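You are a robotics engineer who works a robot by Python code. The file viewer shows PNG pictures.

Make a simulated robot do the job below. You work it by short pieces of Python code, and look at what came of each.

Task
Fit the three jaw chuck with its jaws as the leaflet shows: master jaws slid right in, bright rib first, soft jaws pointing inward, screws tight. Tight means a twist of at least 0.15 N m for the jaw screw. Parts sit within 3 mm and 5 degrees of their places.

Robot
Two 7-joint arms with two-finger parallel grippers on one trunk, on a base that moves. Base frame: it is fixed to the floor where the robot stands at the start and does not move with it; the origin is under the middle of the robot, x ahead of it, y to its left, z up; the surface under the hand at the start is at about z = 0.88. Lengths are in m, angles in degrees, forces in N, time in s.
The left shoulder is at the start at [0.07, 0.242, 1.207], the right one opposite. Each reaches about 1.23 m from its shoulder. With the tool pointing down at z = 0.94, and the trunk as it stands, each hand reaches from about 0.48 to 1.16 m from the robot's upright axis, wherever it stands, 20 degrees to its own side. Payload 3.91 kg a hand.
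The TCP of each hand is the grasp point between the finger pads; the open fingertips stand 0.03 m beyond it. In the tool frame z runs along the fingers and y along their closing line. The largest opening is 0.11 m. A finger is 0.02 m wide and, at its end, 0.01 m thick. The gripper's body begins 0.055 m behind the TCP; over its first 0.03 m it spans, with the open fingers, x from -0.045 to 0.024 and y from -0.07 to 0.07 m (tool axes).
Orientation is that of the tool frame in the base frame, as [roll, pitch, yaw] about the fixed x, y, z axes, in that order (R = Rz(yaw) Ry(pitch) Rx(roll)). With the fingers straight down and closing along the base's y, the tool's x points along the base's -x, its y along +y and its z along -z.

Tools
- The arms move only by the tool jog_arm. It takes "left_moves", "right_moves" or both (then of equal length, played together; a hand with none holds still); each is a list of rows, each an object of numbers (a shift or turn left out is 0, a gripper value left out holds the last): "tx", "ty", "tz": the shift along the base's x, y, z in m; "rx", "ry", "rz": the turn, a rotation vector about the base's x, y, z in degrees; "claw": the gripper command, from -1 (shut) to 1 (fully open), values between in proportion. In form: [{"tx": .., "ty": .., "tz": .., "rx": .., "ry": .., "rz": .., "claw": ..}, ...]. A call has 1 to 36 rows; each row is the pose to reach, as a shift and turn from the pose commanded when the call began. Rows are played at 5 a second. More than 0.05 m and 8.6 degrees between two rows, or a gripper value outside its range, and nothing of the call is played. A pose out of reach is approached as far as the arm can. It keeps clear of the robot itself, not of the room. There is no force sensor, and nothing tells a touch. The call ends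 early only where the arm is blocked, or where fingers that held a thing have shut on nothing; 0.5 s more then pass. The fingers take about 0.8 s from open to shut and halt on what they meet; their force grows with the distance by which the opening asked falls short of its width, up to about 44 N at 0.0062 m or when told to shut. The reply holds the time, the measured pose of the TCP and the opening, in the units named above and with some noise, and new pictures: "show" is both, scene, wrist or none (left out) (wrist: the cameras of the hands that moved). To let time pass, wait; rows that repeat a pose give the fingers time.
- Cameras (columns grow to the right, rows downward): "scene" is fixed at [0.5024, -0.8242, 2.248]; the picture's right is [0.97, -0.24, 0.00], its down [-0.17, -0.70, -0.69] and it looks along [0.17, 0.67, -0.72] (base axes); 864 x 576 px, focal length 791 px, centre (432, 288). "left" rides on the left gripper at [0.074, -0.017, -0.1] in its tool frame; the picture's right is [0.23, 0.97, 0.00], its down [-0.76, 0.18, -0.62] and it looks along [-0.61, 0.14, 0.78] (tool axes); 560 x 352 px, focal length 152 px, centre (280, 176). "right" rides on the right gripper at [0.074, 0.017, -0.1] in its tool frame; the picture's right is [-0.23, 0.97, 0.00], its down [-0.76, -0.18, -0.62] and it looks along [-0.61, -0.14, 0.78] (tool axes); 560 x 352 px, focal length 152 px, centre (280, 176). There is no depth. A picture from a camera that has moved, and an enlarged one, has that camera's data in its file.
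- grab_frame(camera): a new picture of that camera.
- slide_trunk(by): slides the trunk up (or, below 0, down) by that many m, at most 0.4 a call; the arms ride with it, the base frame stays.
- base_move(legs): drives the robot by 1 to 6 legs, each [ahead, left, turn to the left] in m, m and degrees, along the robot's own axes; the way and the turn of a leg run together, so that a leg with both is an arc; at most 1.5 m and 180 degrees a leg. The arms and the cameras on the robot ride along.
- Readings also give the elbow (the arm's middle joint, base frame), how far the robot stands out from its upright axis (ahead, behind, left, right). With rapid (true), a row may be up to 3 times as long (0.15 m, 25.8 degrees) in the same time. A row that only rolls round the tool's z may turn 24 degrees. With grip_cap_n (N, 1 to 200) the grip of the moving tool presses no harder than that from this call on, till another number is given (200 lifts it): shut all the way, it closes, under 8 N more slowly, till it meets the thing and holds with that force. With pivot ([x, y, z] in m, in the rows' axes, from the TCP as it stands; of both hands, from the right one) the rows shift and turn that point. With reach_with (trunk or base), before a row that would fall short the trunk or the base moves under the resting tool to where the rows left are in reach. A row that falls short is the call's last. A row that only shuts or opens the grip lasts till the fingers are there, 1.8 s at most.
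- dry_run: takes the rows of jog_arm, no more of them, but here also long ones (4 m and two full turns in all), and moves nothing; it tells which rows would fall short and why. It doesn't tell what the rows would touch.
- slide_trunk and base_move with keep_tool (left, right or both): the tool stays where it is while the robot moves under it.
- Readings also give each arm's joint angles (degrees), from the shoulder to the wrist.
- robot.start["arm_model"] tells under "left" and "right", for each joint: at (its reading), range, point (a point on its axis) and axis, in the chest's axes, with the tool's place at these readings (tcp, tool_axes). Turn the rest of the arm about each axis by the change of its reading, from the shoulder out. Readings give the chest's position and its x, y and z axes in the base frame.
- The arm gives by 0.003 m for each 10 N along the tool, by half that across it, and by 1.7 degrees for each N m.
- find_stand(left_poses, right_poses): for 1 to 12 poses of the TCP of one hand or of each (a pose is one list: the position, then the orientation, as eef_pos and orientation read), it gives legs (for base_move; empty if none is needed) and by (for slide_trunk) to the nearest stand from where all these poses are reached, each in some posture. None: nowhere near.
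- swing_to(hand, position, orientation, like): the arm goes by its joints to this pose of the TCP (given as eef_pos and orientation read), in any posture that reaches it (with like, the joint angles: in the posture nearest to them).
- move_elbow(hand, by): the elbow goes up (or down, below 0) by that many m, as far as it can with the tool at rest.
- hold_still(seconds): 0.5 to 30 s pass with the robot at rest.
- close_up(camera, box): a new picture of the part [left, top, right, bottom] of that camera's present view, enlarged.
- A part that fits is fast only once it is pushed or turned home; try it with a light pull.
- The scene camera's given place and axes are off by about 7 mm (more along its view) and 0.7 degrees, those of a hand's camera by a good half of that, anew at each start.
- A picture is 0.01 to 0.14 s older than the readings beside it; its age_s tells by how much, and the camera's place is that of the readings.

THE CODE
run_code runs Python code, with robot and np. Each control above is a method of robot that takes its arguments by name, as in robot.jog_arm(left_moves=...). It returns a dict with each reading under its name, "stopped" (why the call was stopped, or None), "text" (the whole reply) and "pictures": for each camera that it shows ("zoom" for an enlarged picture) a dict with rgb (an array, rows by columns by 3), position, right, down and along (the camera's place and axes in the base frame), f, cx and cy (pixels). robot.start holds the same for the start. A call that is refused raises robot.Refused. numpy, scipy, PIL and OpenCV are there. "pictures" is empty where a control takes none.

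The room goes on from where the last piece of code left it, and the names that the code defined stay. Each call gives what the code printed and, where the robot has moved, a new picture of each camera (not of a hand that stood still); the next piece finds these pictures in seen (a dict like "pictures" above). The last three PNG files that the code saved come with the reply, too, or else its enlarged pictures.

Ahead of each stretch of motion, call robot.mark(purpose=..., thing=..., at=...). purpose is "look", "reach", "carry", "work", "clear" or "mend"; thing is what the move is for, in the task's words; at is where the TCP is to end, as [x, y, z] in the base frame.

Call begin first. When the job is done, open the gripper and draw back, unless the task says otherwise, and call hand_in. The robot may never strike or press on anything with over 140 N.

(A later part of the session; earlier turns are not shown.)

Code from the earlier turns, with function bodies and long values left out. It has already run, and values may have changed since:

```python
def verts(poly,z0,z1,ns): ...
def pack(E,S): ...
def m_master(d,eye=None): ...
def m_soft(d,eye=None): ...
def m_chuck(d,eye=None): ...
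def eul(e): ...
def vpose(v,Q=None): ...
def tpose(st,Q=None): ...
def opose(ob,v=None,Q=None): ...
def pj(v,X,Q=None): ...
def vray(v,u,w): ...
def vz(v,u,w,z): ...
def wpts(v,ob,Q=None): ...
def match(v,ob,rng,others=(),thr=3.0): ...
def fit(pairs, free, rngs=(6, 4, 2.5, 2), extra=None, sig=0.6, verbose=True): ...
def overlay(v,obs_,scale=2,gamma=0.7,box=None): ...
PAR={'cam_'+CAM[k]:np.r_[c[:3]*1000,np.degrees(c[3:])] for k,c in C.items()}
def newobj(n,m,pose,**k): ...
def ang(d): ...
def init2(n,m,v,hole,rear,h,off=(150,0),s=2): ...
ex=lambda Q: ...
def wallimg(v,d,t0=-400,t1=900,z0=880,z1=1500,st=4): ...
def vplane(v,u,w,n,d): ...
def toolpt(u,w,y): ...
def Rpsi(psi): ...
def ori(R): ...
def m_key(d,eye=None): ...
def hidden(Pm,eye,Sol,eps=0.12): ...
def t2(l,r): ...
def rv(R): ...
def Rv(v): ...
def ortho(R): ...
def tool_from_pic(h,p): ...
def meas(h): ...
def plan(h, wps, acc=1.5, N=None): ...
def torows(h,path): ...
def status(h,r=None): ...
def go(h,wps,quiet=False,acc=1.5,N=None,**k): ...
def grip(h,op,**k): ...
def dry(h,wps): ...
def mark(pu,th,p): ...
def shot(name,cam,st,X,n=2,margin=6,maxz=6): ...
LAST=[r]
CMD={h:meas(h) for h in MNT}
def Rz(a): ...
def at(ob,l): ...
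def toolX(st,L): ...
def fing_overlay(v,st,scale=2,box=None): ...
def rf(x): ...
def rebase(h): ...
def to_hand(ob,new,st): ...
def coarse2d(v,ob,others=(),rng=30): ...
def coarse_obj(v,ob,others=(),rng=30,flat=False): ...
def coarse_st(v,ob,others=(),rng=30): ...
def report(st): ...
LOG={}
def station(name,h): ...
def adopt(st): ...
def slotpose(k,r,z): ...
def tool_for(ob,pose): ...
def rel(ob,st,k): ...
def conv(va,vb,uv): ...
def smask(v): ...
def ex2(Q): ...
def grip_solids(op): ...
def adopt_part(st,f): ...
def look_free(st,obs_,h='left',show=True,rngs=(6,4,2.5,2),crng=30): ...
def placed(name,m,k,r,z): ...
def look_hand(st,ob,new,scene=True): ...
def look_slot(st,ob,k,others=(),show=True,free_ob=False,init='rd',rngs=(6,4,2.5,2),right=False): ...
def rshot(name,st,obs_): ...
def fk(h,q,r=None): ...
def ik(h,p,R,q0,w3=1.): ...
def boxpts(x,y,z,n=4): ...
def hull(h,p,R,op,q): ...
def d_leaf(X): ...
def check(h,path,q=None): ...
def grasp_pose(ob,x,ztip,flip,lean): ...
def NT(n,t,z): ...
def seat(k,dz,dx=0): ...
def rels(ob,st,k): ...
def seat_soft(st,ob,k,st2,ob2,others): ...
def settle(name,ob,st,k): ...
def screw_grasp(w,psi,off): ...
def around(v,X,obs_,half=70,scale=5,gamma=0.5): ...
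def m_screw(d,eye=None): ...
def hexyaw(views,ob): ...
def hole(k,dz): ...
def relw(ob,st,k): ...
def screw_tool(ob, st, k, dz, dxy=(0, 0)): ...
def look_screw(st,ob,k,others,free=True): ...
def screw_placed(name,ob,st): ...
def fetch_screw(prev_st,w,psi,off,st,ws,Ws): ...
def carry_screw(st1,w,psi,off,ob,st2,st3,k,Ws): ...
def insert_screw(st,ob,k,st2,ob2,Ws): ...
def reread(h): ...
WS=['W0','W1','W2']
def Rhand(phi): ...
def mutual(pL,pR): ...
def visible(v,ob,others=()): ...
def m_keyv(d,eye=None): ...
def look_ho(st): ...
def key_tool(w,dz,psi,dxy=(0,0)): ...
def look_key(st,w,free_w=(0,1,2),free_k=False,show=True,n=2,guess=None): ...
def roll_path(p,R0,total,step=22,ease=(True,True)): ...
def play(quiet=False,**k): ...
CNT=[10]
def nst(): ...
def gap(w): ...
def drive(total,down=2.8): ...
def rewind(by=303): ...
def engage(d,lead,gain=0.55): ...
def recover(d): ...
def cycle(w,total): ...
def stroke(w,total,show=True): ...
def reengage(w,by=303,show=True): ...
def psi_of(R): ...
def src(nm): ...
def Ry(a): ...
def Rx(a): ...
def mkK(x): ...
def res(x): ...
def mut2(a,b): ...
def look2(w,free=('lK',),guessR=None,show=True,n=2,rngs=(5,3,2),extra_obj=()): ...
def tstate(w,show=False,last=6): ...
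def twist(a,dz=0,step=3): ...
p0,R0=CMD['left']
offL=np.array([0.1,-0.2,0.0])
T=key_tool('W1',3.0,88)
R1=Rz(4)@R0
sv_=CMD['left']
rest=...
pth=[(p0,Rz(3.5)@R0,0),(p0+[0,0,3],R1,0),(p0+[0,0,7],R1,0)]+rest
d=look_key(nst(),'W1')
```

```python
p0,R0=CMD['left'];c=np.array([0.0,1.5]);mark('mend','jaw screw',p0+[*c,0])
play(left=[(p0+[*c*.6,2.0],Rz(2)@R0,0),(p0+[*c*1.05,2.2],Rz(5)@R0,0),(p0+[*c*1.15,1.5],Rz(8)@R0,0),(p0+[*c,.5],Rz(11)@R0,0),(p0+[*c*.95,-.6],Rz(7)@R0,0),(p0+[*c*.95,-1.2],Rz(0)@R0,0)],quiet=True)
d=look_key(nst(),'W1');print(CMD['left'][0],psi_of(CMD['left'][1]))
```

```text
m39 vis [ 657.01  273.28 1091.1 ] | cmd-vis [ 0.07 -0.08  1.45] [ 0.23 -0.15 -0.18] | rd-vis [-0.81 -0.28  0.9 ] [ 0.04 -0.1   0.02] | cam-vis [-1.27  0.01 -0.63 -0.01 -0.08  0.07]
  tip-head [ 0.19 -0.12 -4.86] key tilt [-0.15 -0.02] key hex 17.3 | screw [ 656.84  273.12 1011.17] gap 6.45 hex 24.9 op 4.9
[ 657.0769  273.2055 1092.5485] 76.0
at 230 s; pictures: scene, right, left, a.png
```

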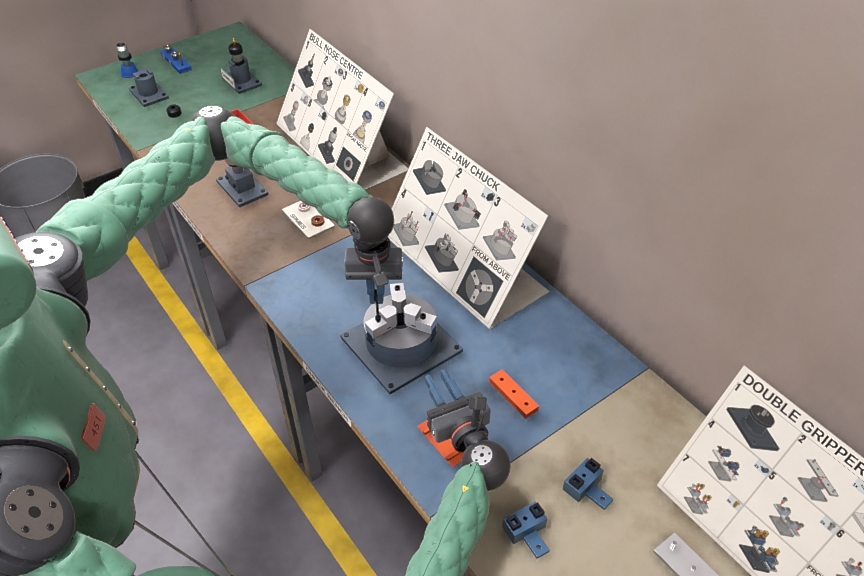

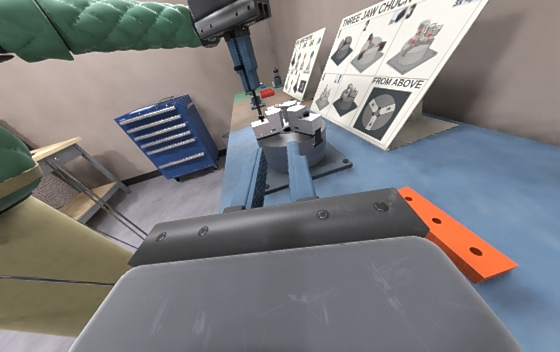

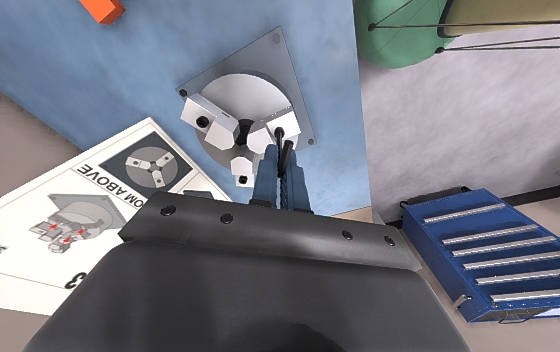

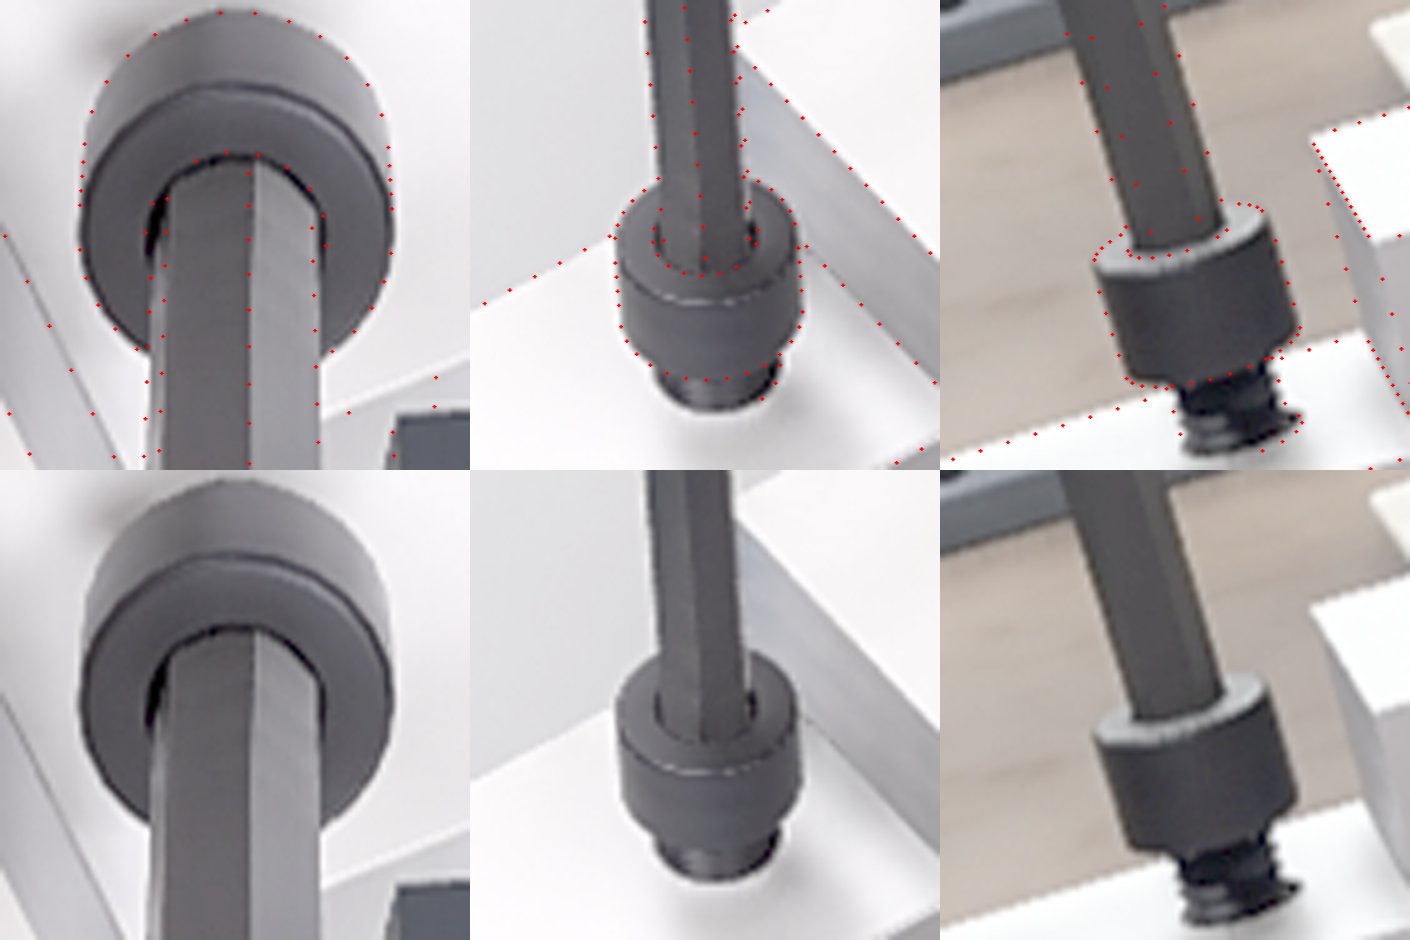

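```python
CUM={'W1':7.7};GL=[]
def stroke(w,total,show=False):
    z=PAR[w][2]-1.25*total/360+PAR['lK'][2]-5.4;p0=CMD['left'][0];down=float(np.clip(p0[2]-z,0.5,3.5))
    mark('work','jaw screw',p0-[0,0,down])
    drive(total,down);d=look_key(nst(),w,show=show);CUM[w]+=total;GL.append((w,CUM[w],gap(w)))
    print('== stroke end: cum %.0f gap %.2f (start-equiv %.2f) J7 %.0f'%(CUM[w],gap(w),gap(w)+CUM[w]*1.25/360,LAST[0]['left_joint angles'][6]));return d
def reengage(w,by=303,show=True):
    hx=ang(opose('lK','m%d'%CNT[0])[1][:,0])%60
    mark('work','jaw screw',CMD['left'][0])
    rewind(by);PAR[w][5]=hx;d=look_key(nst(),w,show=False)
    assert 0.4<d[2]<3.8 and np.hypot(*d[:2])<2,d
    engage(d,3,gain=0.5);d=look_key(nst(),w,show=show);CUM[w]+=8;GL.append((w,CUM[w],gap(w)))
    print('== engaged? gap %.2f'%gap(w),'depth %.2f'%d[2],'cmd',CMD['left'][0],'J7',LAST[0]['left_joint angles'][6]);return d
stroke('W1',292);d=reengage('W1')
```

```text
m40 vis [ 655.77  273.13 1089.97] | cmd-vis [ 1.31  0.08 -0.42] [0.1  0.52 0.05] | rd-vis [ 0.83 -0.23  0.83] [ 0.09  0.16 -0.05] | cam-vis [-1.3  -0.61  0.35  0.02  0.16  0.03]
  tip-head [ 0.1   0.13 -5.09] key tilt [-0.4  -0.27] key hex 25.1 | screw [ 656.47  273.09 1010.26] gap 5.55 hex 24.9 op 4.9
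== stroke end: cum 300 gap 5.55 (start-equiv 6.59) J7 -155
m41 vis [ 656.51  273.44 1095.11] | cmd-vis [ 0.57 -0.24  1.45] [0.11 0.02 0.09] | rd-vis [-0.81 -0.74  0.79] [ 0.12  0.12 -0.01] | cam-vis [-1.66 -0.41  0.74  0.13  0.14  0.04]
  tip-head [ 0.05  0.27 -0.08] key tilt [-0.26 -0.19] key hex 28.0 | screw [ 656.72  273.11 1010.38] gap 5.67 hex 25.1 op 4.9
Traceback (most recent call last):
  File "code93", line 14, in <module>
    stroke('W1',292);d=reengage('W1')
                       ~~~~~~~~^^^^^^
  File "code93", line 11, in reengage
    assert 0.4<d[2]<3.8 and np.hypot(*d[:2])<2,d
           ^^^^^^^^^^^^^^^^^^^^^^^^^^^^^^^^^^^
AssertionError: [ 0.0478  0.2743 -0.0759]
at 238 s; pictures: scene, left, 1537_zoom.png, 1539_zoom.png, 1540_zoom.png
```

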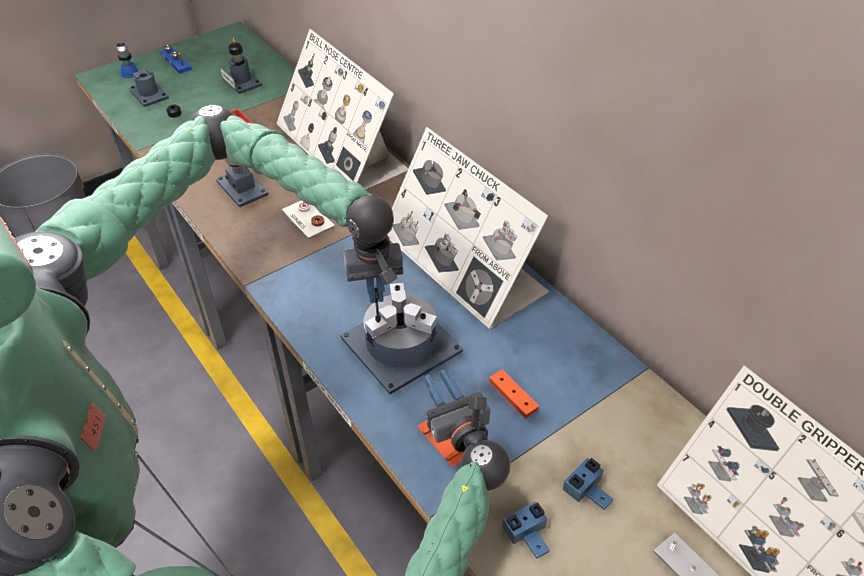

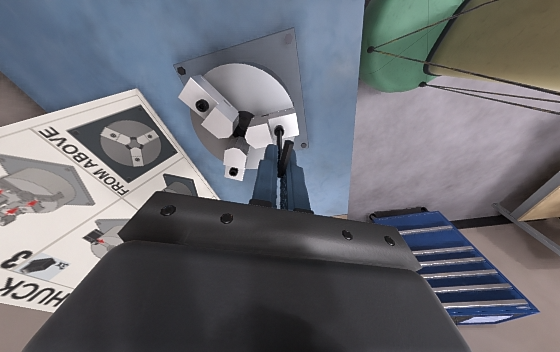

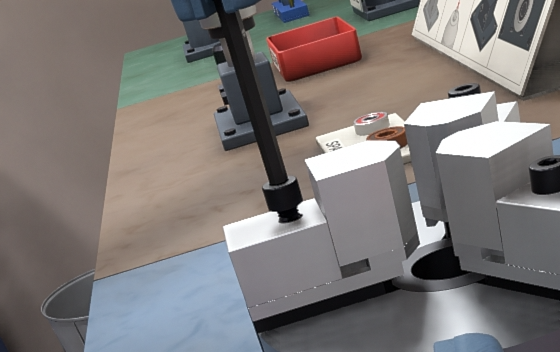

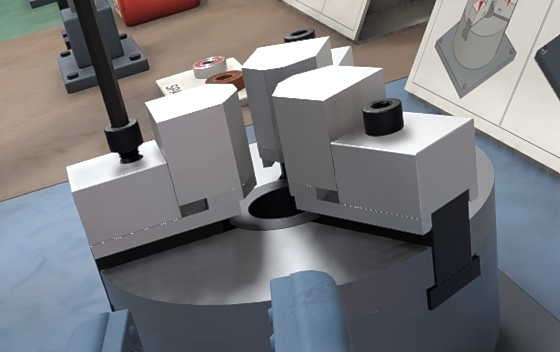

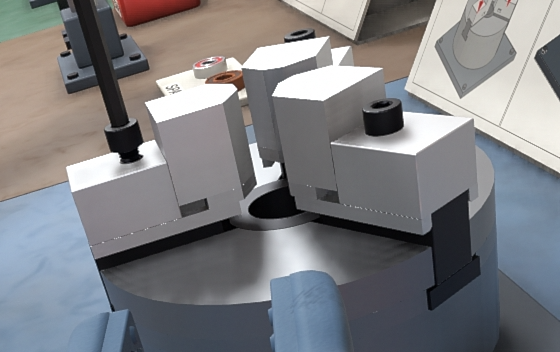

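```python
LIFT=[9.8,8.3]
def rewind(by=303):
    p0,R0=CMD['left'];p1=p0+[0,0,LIFT[0]]
    play(left=[(p0+[0,0,3.5],Rz(.5)@R0,0),(p0+[0,0,8],Rz(.7)@R0,0),(p1,Rz(3)@R0,0)]+roll_path(p1,Rz(3)@R0,by-6)+[(p0+[0,0,LIFT[1]],Rz(by)@R0,0)],quiet=True)
d=opose('lK','m41')[0]-PAR['W1'][:3];d[2]=0.8
engage(d,3,gain=0.5);d=look_key(nst(),'W1');CUM['W1']+=8;GL.append(('W1',CUM['W1'],gap('W1')));print(CMD['left'][0])
```

```text
m42 vis [ 657.05  273.6  1092.1 ] | cmd-vis [ 0.   -0.53 -0.15] [ 0.44 -0.17 -0.33] | rd-vis [-0.45 -1.7   1.  ] [ 0.1   0.12 -0.04] | cam-vis [-0.53  0.44  0.53  0.17  0.02  0.08]
  tip-head [ 0.2  -0.11 -2.99] key tilt [-0.13  0.19] key hex 17.5 | screw [ 656.84  273.11 1010.29] gap 5.57 hex 25.1 op 4.9
[ 657.0531  273.0684 1091.9533]
at 239 s; pictures: scene, left, a.png
```

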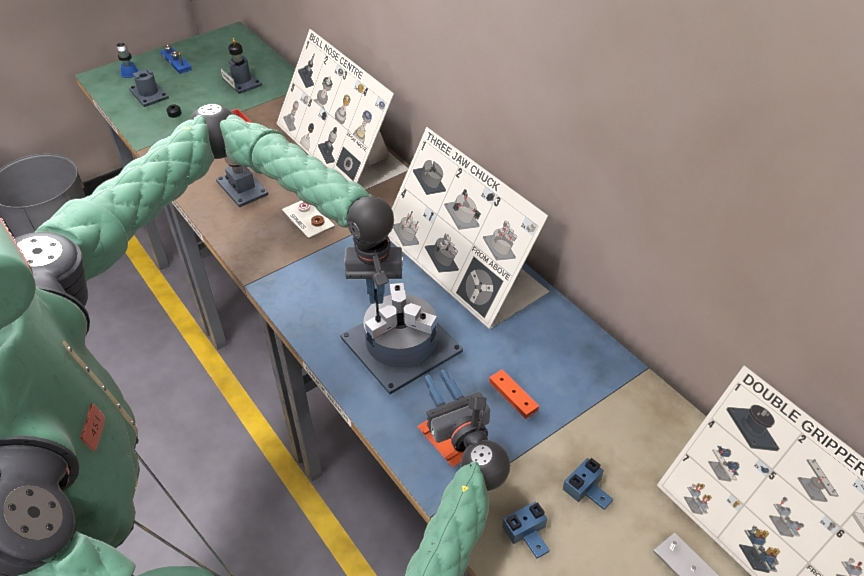

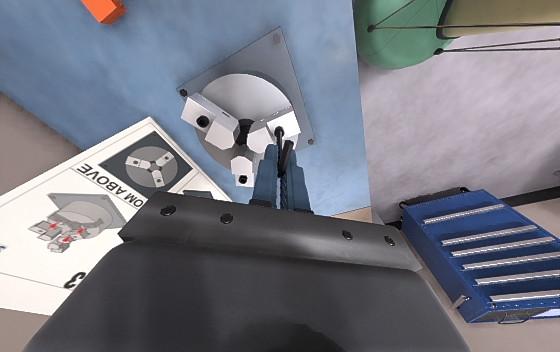

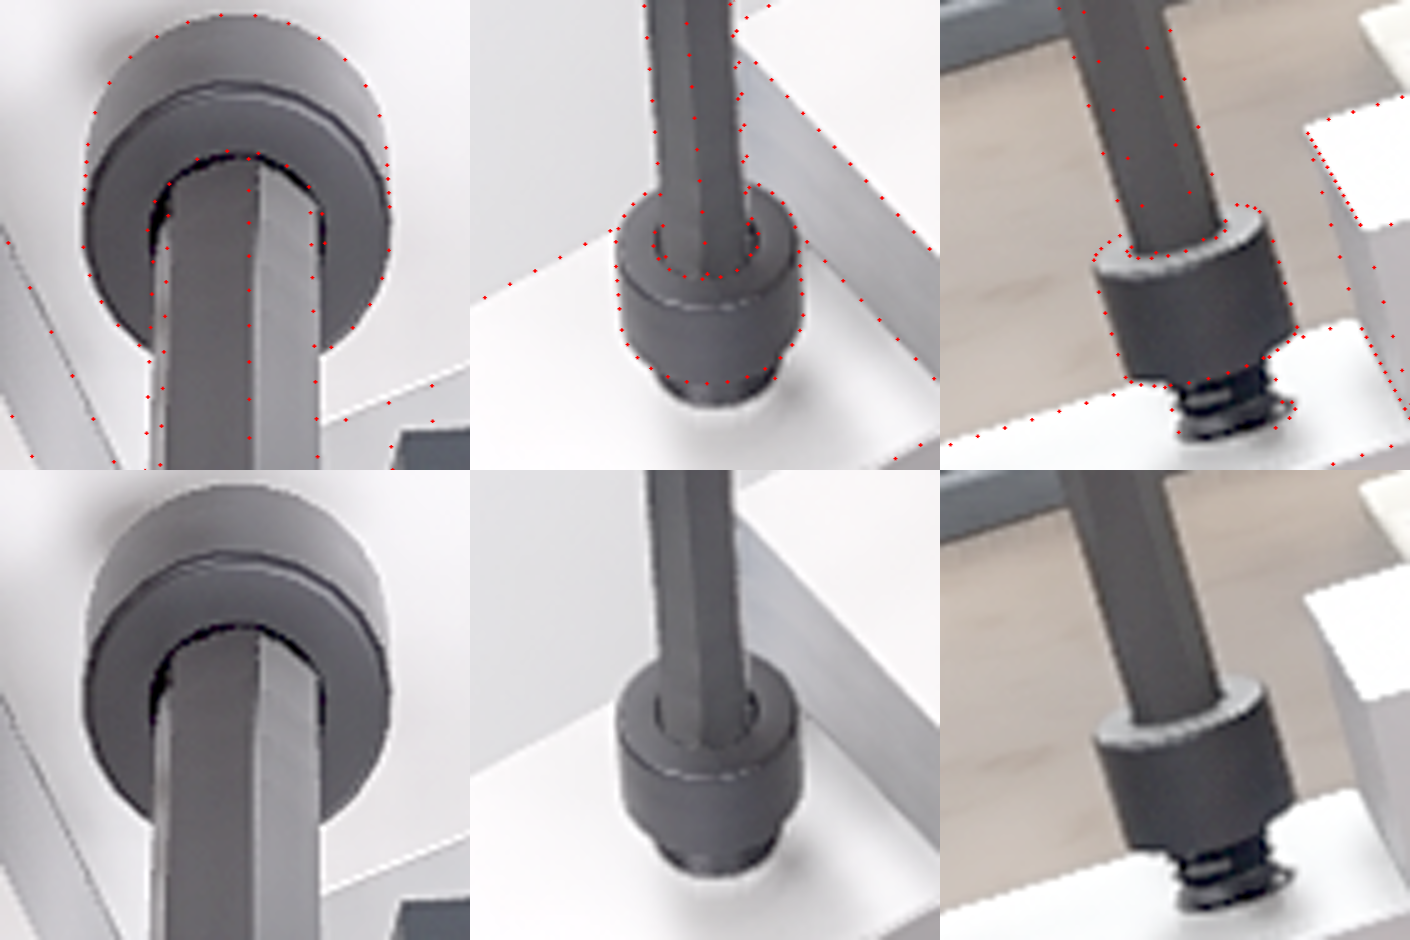

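```python
tstate('W1',last=1)
def reengage(w,by=303,show=True):
    hx=ang(opose('lK','m%d'%CNT[0])[1][:,0])%60
    mark('work','jaw screw',CMD['left'][0])
    rewind(by);PAR[w][5]=hx;d=look_key(nst(),w,show=False)
    assert -0.2<d[2]<4 and np.hypot(*d[:2])<2,d
    hc=CMD['left'][0][2]-PAR['lK'][2]-PAR[w][2];d[2]=(d[2]+hc)/2
    engage(d,3,gain=0.45);d=look_key(nst(),w,show=show);CUM[w]+=8;GL.append((w,CUM[w],gap(w)))
    print('== engaged? gap %.2f'%gap(w),'depth %.2f'%d[2],'cmd',CMD['left'][0],'J7',LAST[0]['left_joint angles'][6]);return d
for i in range(2):
    stroke('W1',292);d=reengage('W1')
    if d[2]>-1.5: break
```

```text
st m43 cmd 76.00 key 76.93 lagv -0.33 lagr -0.30 j7 61.30 op 4.90 kyaw -0.60 kz 84.51 kx -0.29 ky 0.04 topx 0.28 topy 0.09 gap 5.58 depth -2.66 jaw 22.62
m44 vis [ 656.04  272.93 1088.99] | cmd-vis [ 1.01  0.13 -0.54] [-0.09  0.62  0.11] | rd-vis [0.16 0.67 1.81] [-0.08  0.12 -0.09] | cam-vis [-1.31 -0.31  0.74 -0.05  0.13 -0.15]
  tip-head [-0.13  0.05 -4.78] key tilt [-0.31 -0.36] key hex 24.5 | screw [ 656.82  273.15 1009.26] gap 4.54 hex 25.1 op 4.9
== stroke end: cum 600 gap 4.54 (start-equiv 6.63) J7 -155
m45 vis [ 656.59  273.83 1095.84] | cmd-vis [ 0.47 -0.77  0.91] [ 0.23  0.   -0.31] | rd-vis [-0.79 -1.03  2.16] [-0.07  0.02 -0.01] | cam-vis [-2.    0.37  0.73  0.12  0.09  0.05]
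  tip-head [-0.25  0.74  1.85] key tilt [-0.06 -0.18] key hex 27.9 | screw [ 656.81  273.05 1009.48] gap 4.77 hex 24.5 op 4.9
m46 vis [ 656.85  272.5  1093.64] | cmd-vis [ 0.31  0.23 -2.99] [0.17 0.01 0.04] | rd-vis [-0.75 -0.9   0.86] [-0.03  0.06 -0.06] | cam-vis [-1.17  0.13  0.02  0.06  0.13 -0.02]
  tip-head [ 0.09 -0.55 -0.08] key tilt [-0.14 -0.22] key hex 16.6 | screw [ 656.81  273.1  1009.21] gap 4.50 hex 24.5 op 4.9
== engaged? gap 4.50 depth -0.08 cmd [ 657.1643  272.7332 1090.6494] J7 137.1
at 249 s; pictures: scene, a.png
```

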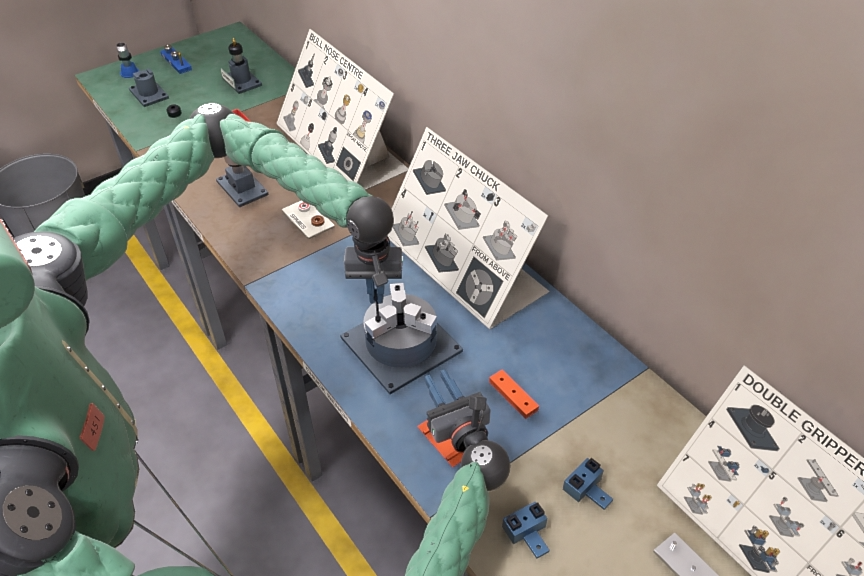

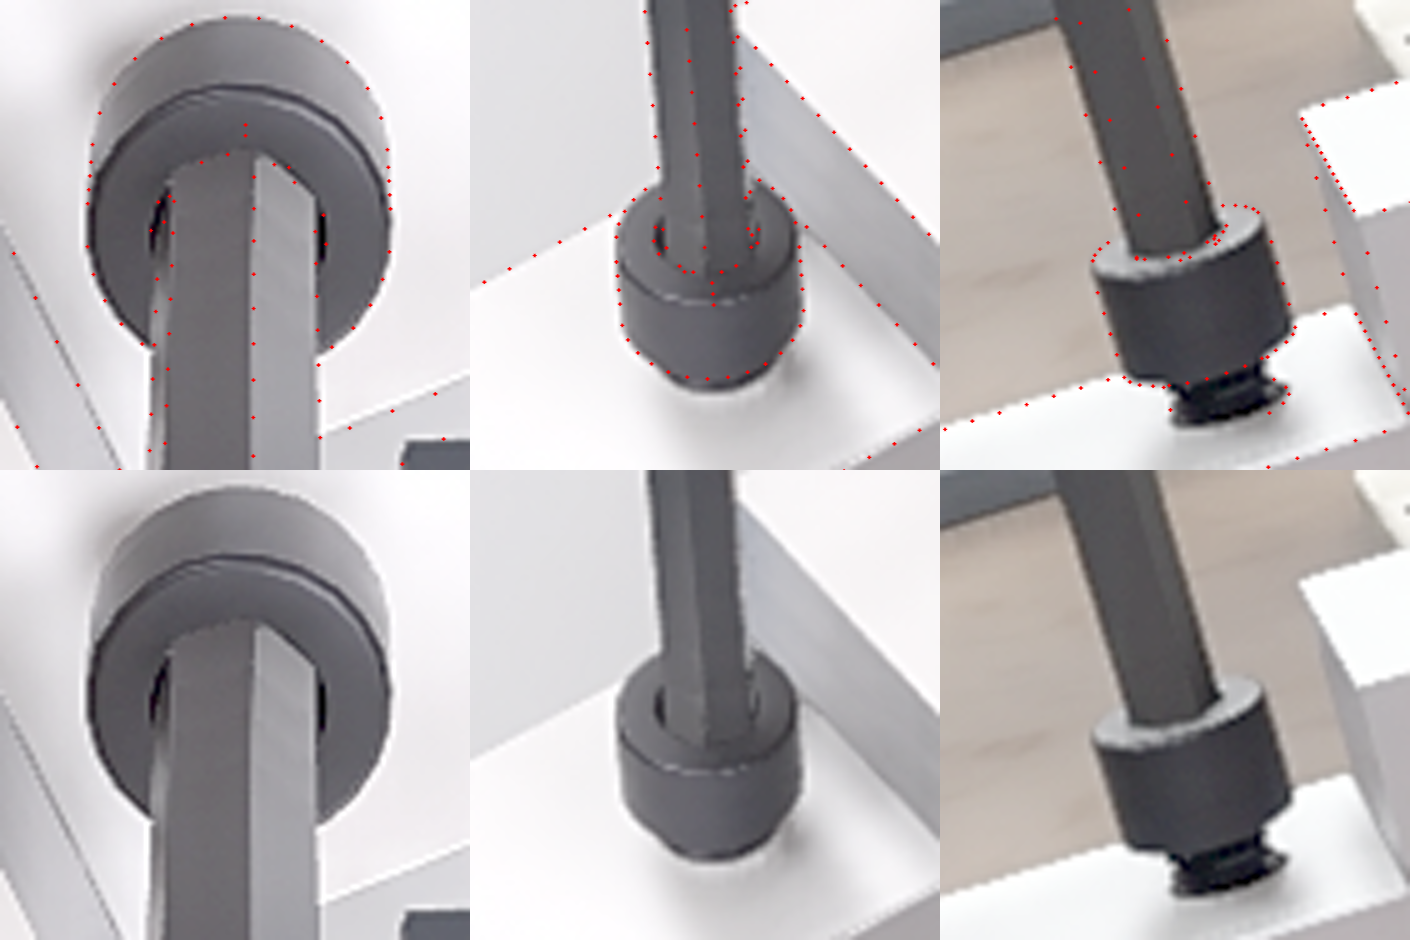

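```python
def recover(d):
    p0,R0=CMD['left'];c=-d[:2];n=np.linalg.norm(c);u=c/n;mark('mend','jaw screw',p0+[*c,0])
    play(left=[(p0+[*c*.6,2.2],Rz(2)@R0,0),(p0+[*(c+.15*u),2.4],Rz(5)@R0,0),(p0+[*(c+.3*u),1.8],Rz(8)@R0,0),(p0+[*c,1.0],Rz(11)@R0,0),(p0+[*c*.8,.2],Rz(7)@R0,0),(p0+[*c*.7,-.3],Rz(0)@R0,0)],quiet=True)
recover(d);d=look_key(nst(),'W1');print(CMD['left'][0])
```

```text
m47 vis [ 656.77  273.36 1089.93] | cmd-vis [ 0.33 -0.24  0.42] [ 0.17 -0.01  0.01] | rd-vis [-0.07  0.34 -0.23] [-0.02  0.04 -0.09] | cam-vis [-0.91 -0.7   0.98  0.03  0.15 -0.01]
  tip-head [-0.01  0.21 -3.85] key tilt [-0.12 -0.22] key hex 16.6 | screw [ 656.8   273.2  1009.27] gap 4.55 hex 24.5 op 4.9
[ 657.1015  273.119  1090.3494]
at 251 s; pictures: scene, left, a.png
```

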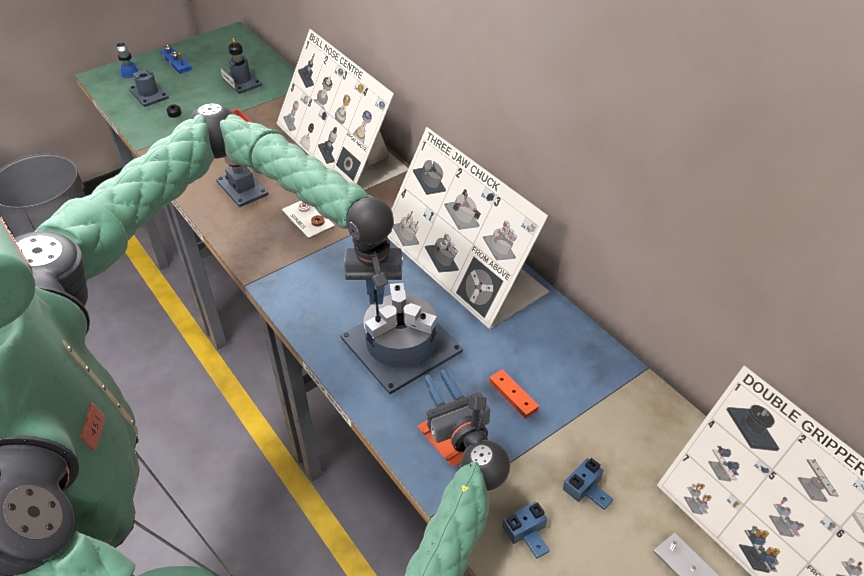

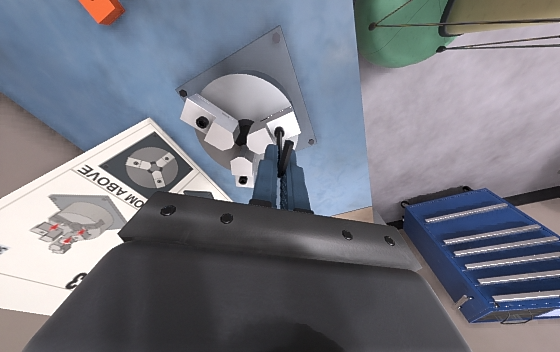

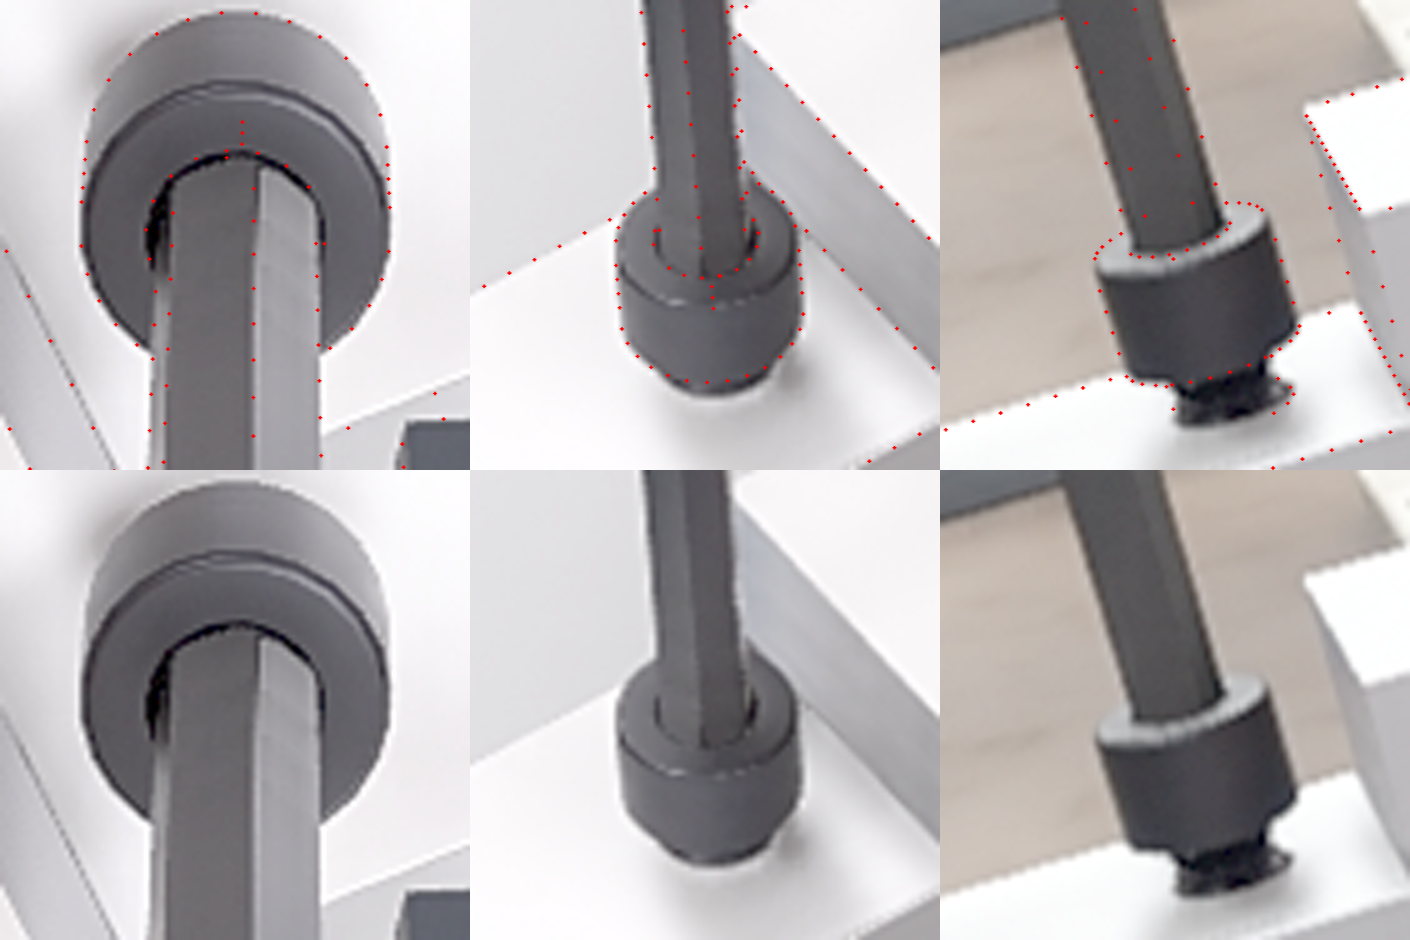

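```python
NOM={'W1':np.array([0.3,-0.05])}
def engage2(w,d,lead,gain=0.15):
    p0,R0=CMD['left'];c0=PAR[w][:2]+NOM[w]-p0[:2];res_=d[:2]+c0;c=c0-gain*res_;h=d[2]
    u=-res_/max(np.linalg.norm(res_),1e-6);v=np.array([-u[1],u[0]]);r=0.6
    offs=[c,c,c+r*u,c+r*v,c-r*u,c-r*v,c0];zs=[-(h-0.6),-h-0.8,-h-1.2,-h-1.6,-h-2.0,-h-2.8,-h-3.8]
    As=[-(lead-2.5),-(lead-1.5),-(lead-.5),-(lead+.5),-(lead+1.5),-(lead+4),-(lead+8)]
    play(left=[(p0+[*o,z],Rz(a)@R0,0) for o,z,a in zip(offs,zs,As)],quiet=True)
def reengage(w,by=303,show=True):
    hx=ang(opose('lK','m%d'%CNT[0])[1][:,0])%60
    mark('work','jaw screw',CMD['left'][0]);z0=PAR[w][2]
    rewind(by);PAR[w][5]=hx;d=look_key(nst(),w,free_w=(0,1),show=False)
    assert -0.2<d[2]<4 and np.hypot(*d[:2])<2,d
    hc=CMD['left'][0][2]-PAR['lK'][2]-PAR[w][2];d[2]=(d[2]+hc)/2
    engage2(w,d,3);d=look_key(nst(),w,show=show);CUM[w]+=8;GL.append((w,CUM[w],gap(w)))
    print('== engaged? gap %.2f'%gap(w),'depth %.2f'%d[2],'cmd',CMD['left'][0],'J7',LAST[0]['left_joint angles'][6]);return d
for i in range(2):
    stroke('W1',292);d=reengage('W1')
    if d[2]>-1.5: break
```

```text
m48 vis [ 656.86  273.38 1087.9 ] | cmd-vis [ 0.24 -0.27 -0.53] [0.12 0.11 0.17] | rd-vis [-0.96 -1.18 -0.2 ] [-0.02  0.09 -0.03] | cam-vis [-1.79 -0.18  0.35 -0.05  0.23  0.12]
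  tip-head [-0.1   0.16 -4.84] key tilt [ 0.2  -0.14] key hex 24.4 | screw [ 656.87  273.18 1008.22] gap 3.51 hex 24.5 op 4.9
== stroke end: cum 900 gap 3.51 (start-equiv 6.63) J7 -155
m49 vis [ 656.31  274.13 1094.67] | cmd-vis [ 0.79 -1.01  0.99] [0.25 0.03 0.16] | rd-vis [-0.01 -0.73  2.33] [0.06 0.14 0.06] | cam-vis [-0.95 -0.18  0.65  0.17  0.16  0.09]
  tip-head [-0.48  0.87  1.94] key tilt [-0.08 -0.16] key hex 27.4 | screw [ 656.8   273.19 1008.22] gap 3.51 hex 24.4 op 4.9
m50 vis [ 656.84  273.44 1089.12] | cmd-vis [ 0.26 -0.3   0.31] [ 0.26 -0.02 -0.32] | rd-vis [-0.24 -0.34 -0.02] [-0.03  0.05 -0.02] | cam-vis [-1.87  1.25  0.58  0.18  0.08 -0.05]
  tip-head [ 0.03  0.22 -3.64] key tilt [-0.11 -0.13] key hex 16.9 | screw [ 656.81  273.14 1008.25] gap 3.54 hex 24.4 op 4.9
== engaged? gap 3.54 depth -3.64 cmd [ 657.105   273.1412 1089.4301] J7 137.4
m51 vis [ 656.5   273.4  1086.84] | cmd-vis [ 0.61 -0.26 -0.49] [0.17 0.32 0.25] | rd-vis [-0.5  -1.4   0.86] [-0.09  0.14 -0.15] | cam-vis [-0.44 -0.6   0.3  -0.07  0.21  0.01]
  tip-head [-0.11  0.14 -4.83] key tilt [-0.01 -0.1 ] key hex 24.3 | screw [ 656.82  273.15 1007.16] gap 2.44 hex 24.4 op 4.9
== stroke end: cum 1200 gap 2.44 (start-equiv 6.61) J7 -155
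m52 vis [ 657.05  273.22 1094.06] | cmd-vis [ 0.05 -0.08  0.59] [0.33 0.13 0.08] | rd-vis [ 0.75 -0.52  0.14] [ 0.02  0.05 -0.02] | cam-vis [-1.67  1.06 -0.22  0.05  0.15  0.14]
  tip-head [0.62 0.03 2.39] key tilt [-0.19 -0.08] key hex 27.5 | screw [ 656.6   273.   1007.16] gap 2.44 hex 24.3 op 4.9
m53 vis [ 656.85  273.5  1087.88] | cmd-vis [ 0.05 -0.55  0.29] [ 0.46 -0.2   0.  ] | rd-vis [-0.65 -0.5   0.52] [-0.    0.02  0.1 ] | cam-vis [-1.04 -0.14  0.62  0.08  0.07  0.1 ]
  tip-head [-0.02  0.18 -3.85] key tilt [0.07 0.07] key hex 16.6 | screw [ 656.6   272.95 1007.21] gap 2.50 hex 24.3 op 4.9
== engaged? gap 2.50 depth -3.85 cmd [ 656.8993  272.9519 1088.1654] J7 137.1
at 270 s; pictures: scene, right, a.png
```

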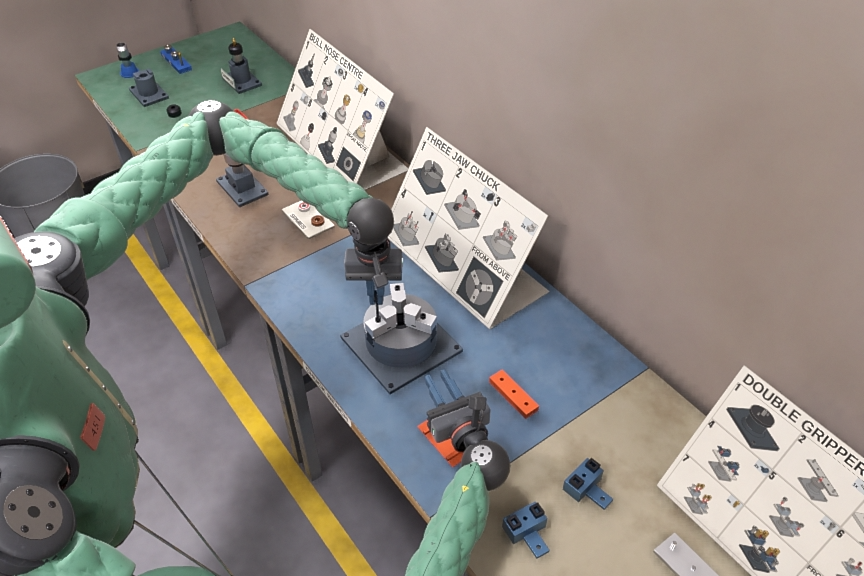

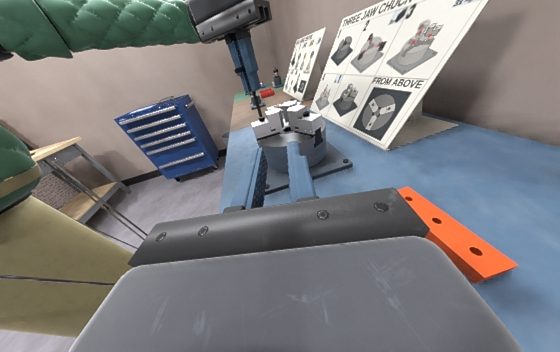

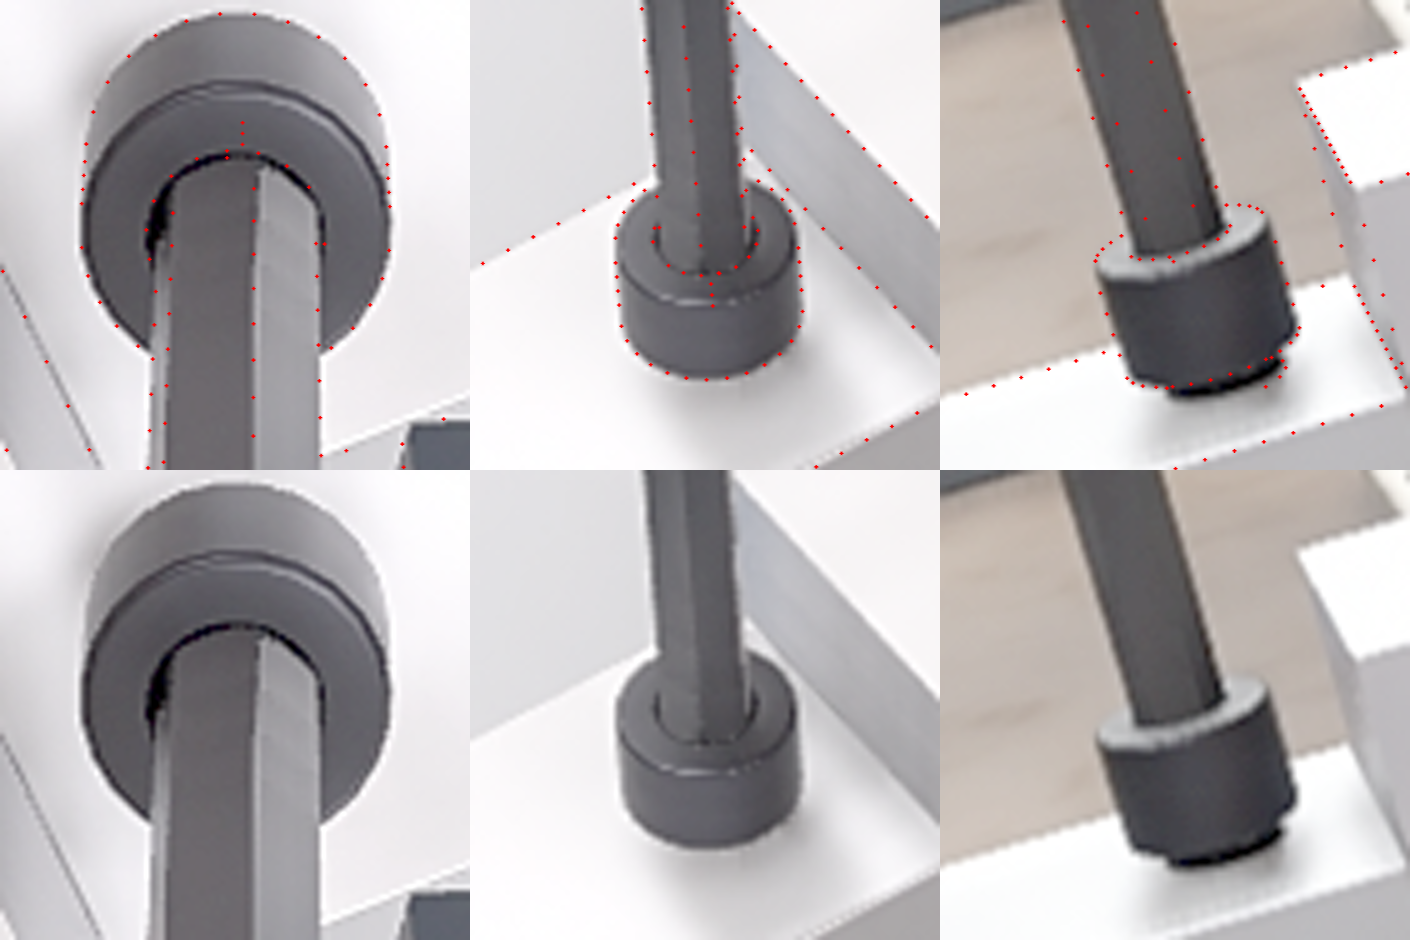

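```python
stroke('W1',292);d=reengage('W1');rel('J1',None,1);print(GL)
```

```text
m54 vis [ 656.16  272.83 1085.78] | cmd-vis [ 0.74  0.12 -0.47] [-0.08  0.45 -0.01] | rd-vis [-0.66 -0.63  0.12] [-0.04  0.17 -0.11] | cam-vis [-1.56  0.19  0.23 -0.15  0.15 -0.09]
  tip-head [-0.12  0.13 -4.83] key tilt [-0.13 -0.35] key hex 24.6 | screw [ 656.67  272.96 1006.1 ] gap 1.38 hex 24.3 op 4.9
== stroke end: cum 1500 gap 1.38 (start-equiv 6.59) J7 -155
m55 vis [ 656.22  272.99 1093.39] | cmd-vis [ 0.68 -0.04  0.22] [ 0.47  0.17 -0.23] | rd-vis [-0.02 -0.89  0.61] [ 0.07  0.09 -0.03] | cam-vis [-1.02  0.7   0.25  0.05  0.11  0.01]
  tip-head [-0.17 -0.42  2.78] key tilt [-0.23  0.06] key hex 27.8 | screw [ 656.62  273.01 1006.1 ] gap 1.38 hex 24.6 op 4.9
m56 vis [ 656.68  273.45 1087.25] | cmd-vis [ 0.24 -0.48 -0.33] [ 0.44 -0.05 -0.4 ] | rd-vis [ 0.32 -1.05  0.05] [0.05 0.04 0.  ] | cam-vis [ 0.56  0.03  0.97  0.07 -0.02 -0.09]
  tip-head [ 0.02  0.15 -3.39] key tilt [-0.08  0.05] key hex 17.0 | screw [ 656.61  272.95 1006.12] gap 1.41 hex 24.6 op 4.9
== engaged? gap 1.41 depth -3.39 cmd [ 656.9186  272.961  1086.918 ] J7 137.4
J1 slot 1 r 54.81 lat 0.55 z 6.78 rot [ 0.    0.   -0.57]
[('W1', 299.7, np.float64(5.549323727234537)), ('W1', 307.7, np.float64(5.571886412401568)), ('W1', 599.7, np.float64(4.544417020568858)), ('W1', 607.7, np.float64(4.495398146140474)), ('W1', 899.7, np.float64(3.506258143364221)), ('W1', 907.7, np.float64(3.538289850399906)), ('W1', 1199.7, np.float64(2.4422949172727613)), ('W1', 1207.7, np.float64(2.4984271769287716)), ('W1', 1499.7, np.float64(1.379837593438424)), ('W1', 1507.7, np.float64(1.4078430015226786))]
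at 280 s; pictures: scene, right, a.png
```

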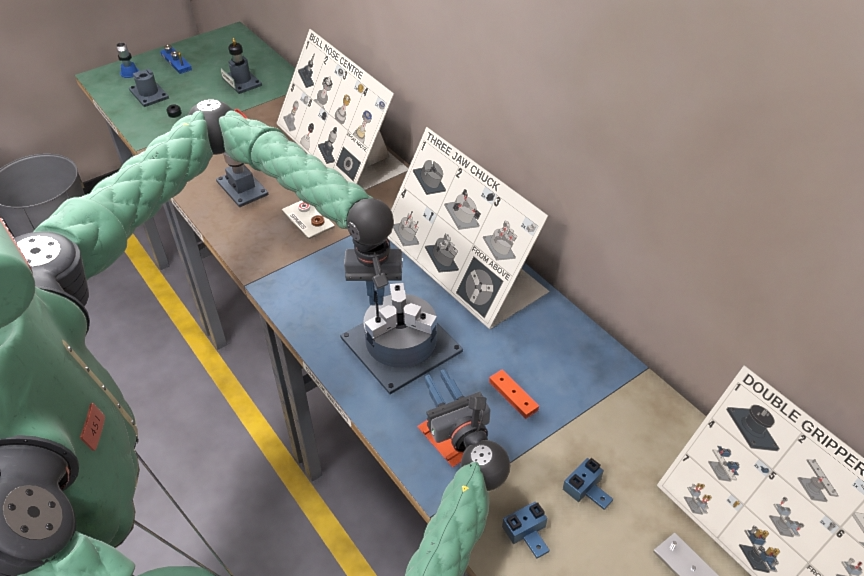

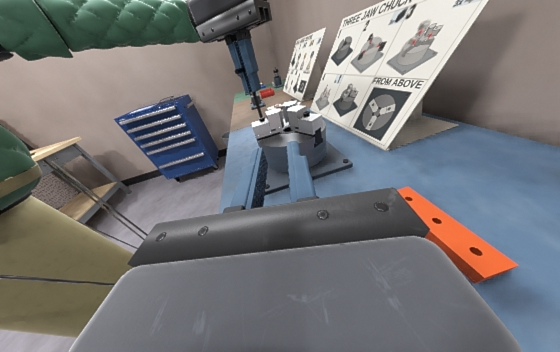

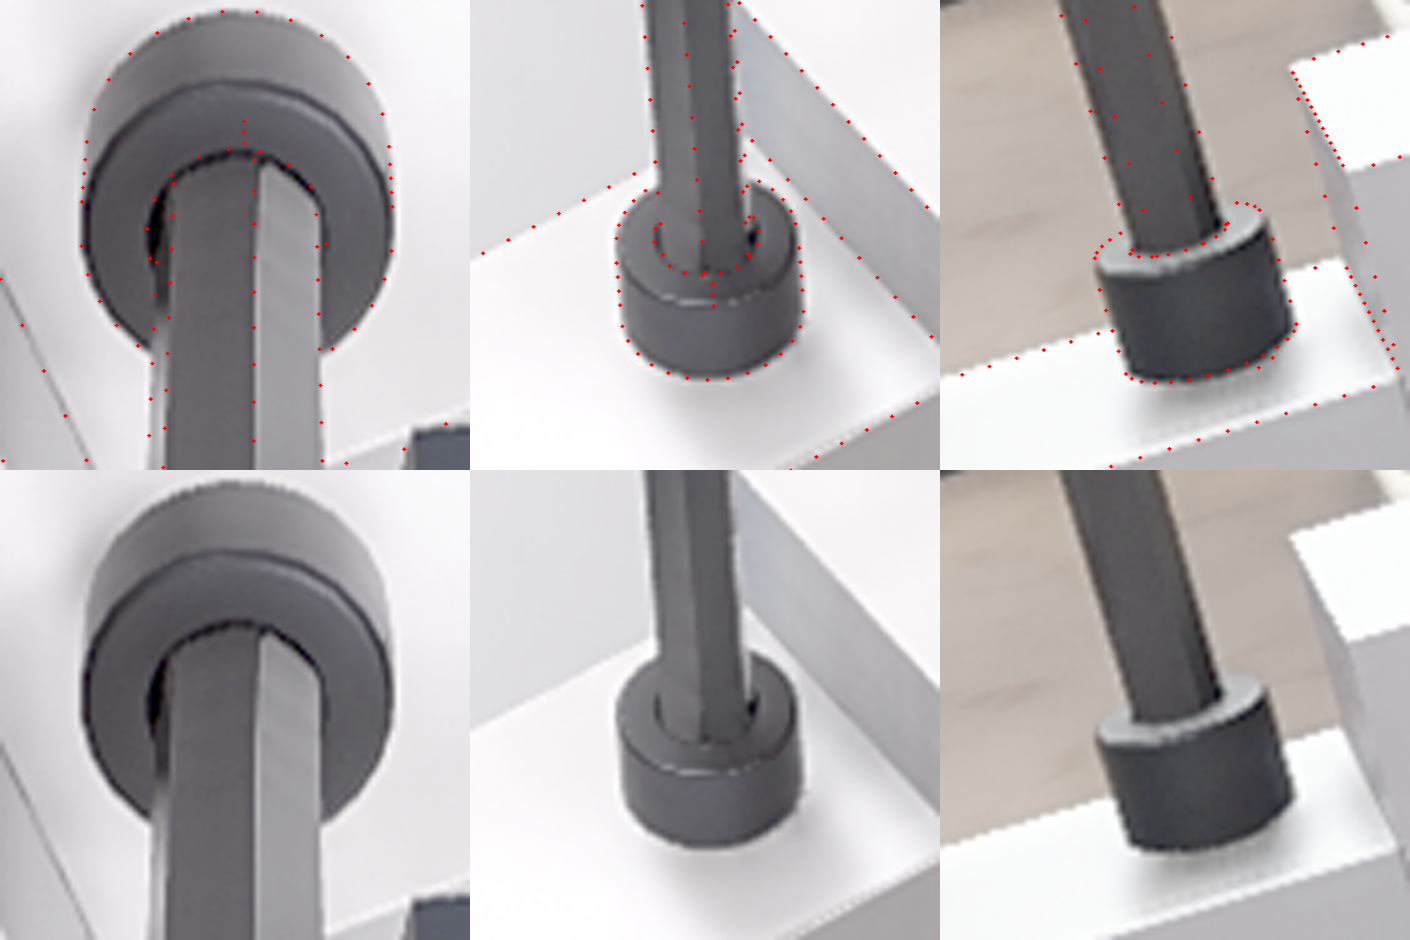

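```python
stroke('W1',292);r_=tstate('W1',True,1)
```

```text
m57 vis [ 655.98  272.78 1084.78] | cmd-vis [ 0.94  0.18 -0.56] [-0.05  0.5   0.11] | rd-vis [ 0.32 -0.88  1.12] [ 0.1   0.02 -0.08] | cam-vis [-1.13  0.67 -0.37 -0.12  0.2  -0.07]
  tip-head [-0.11  0.1  -4.93] key tilt [-0.19 -0.32] key hex 24.5 | screw [ 656.56  272.89 1005.19] gap 0.48 hex 24.6 op 4.9
== stroke end: cum 1800 gap 0.48 (start-equiv 6.73) J7 -155
st m58 cmd -216.00 key -215.97 lagv 0.10 lagr 0.20 j7 61.40 op 4.90 kyaw -0.12 kz 84.97 kx -0.19 ky 0.05 topx 0.11 topy 0.10 gap 0.50 depth -5.19 jaw 22.09
at 283 s; pictures: scene, left, a.png
```

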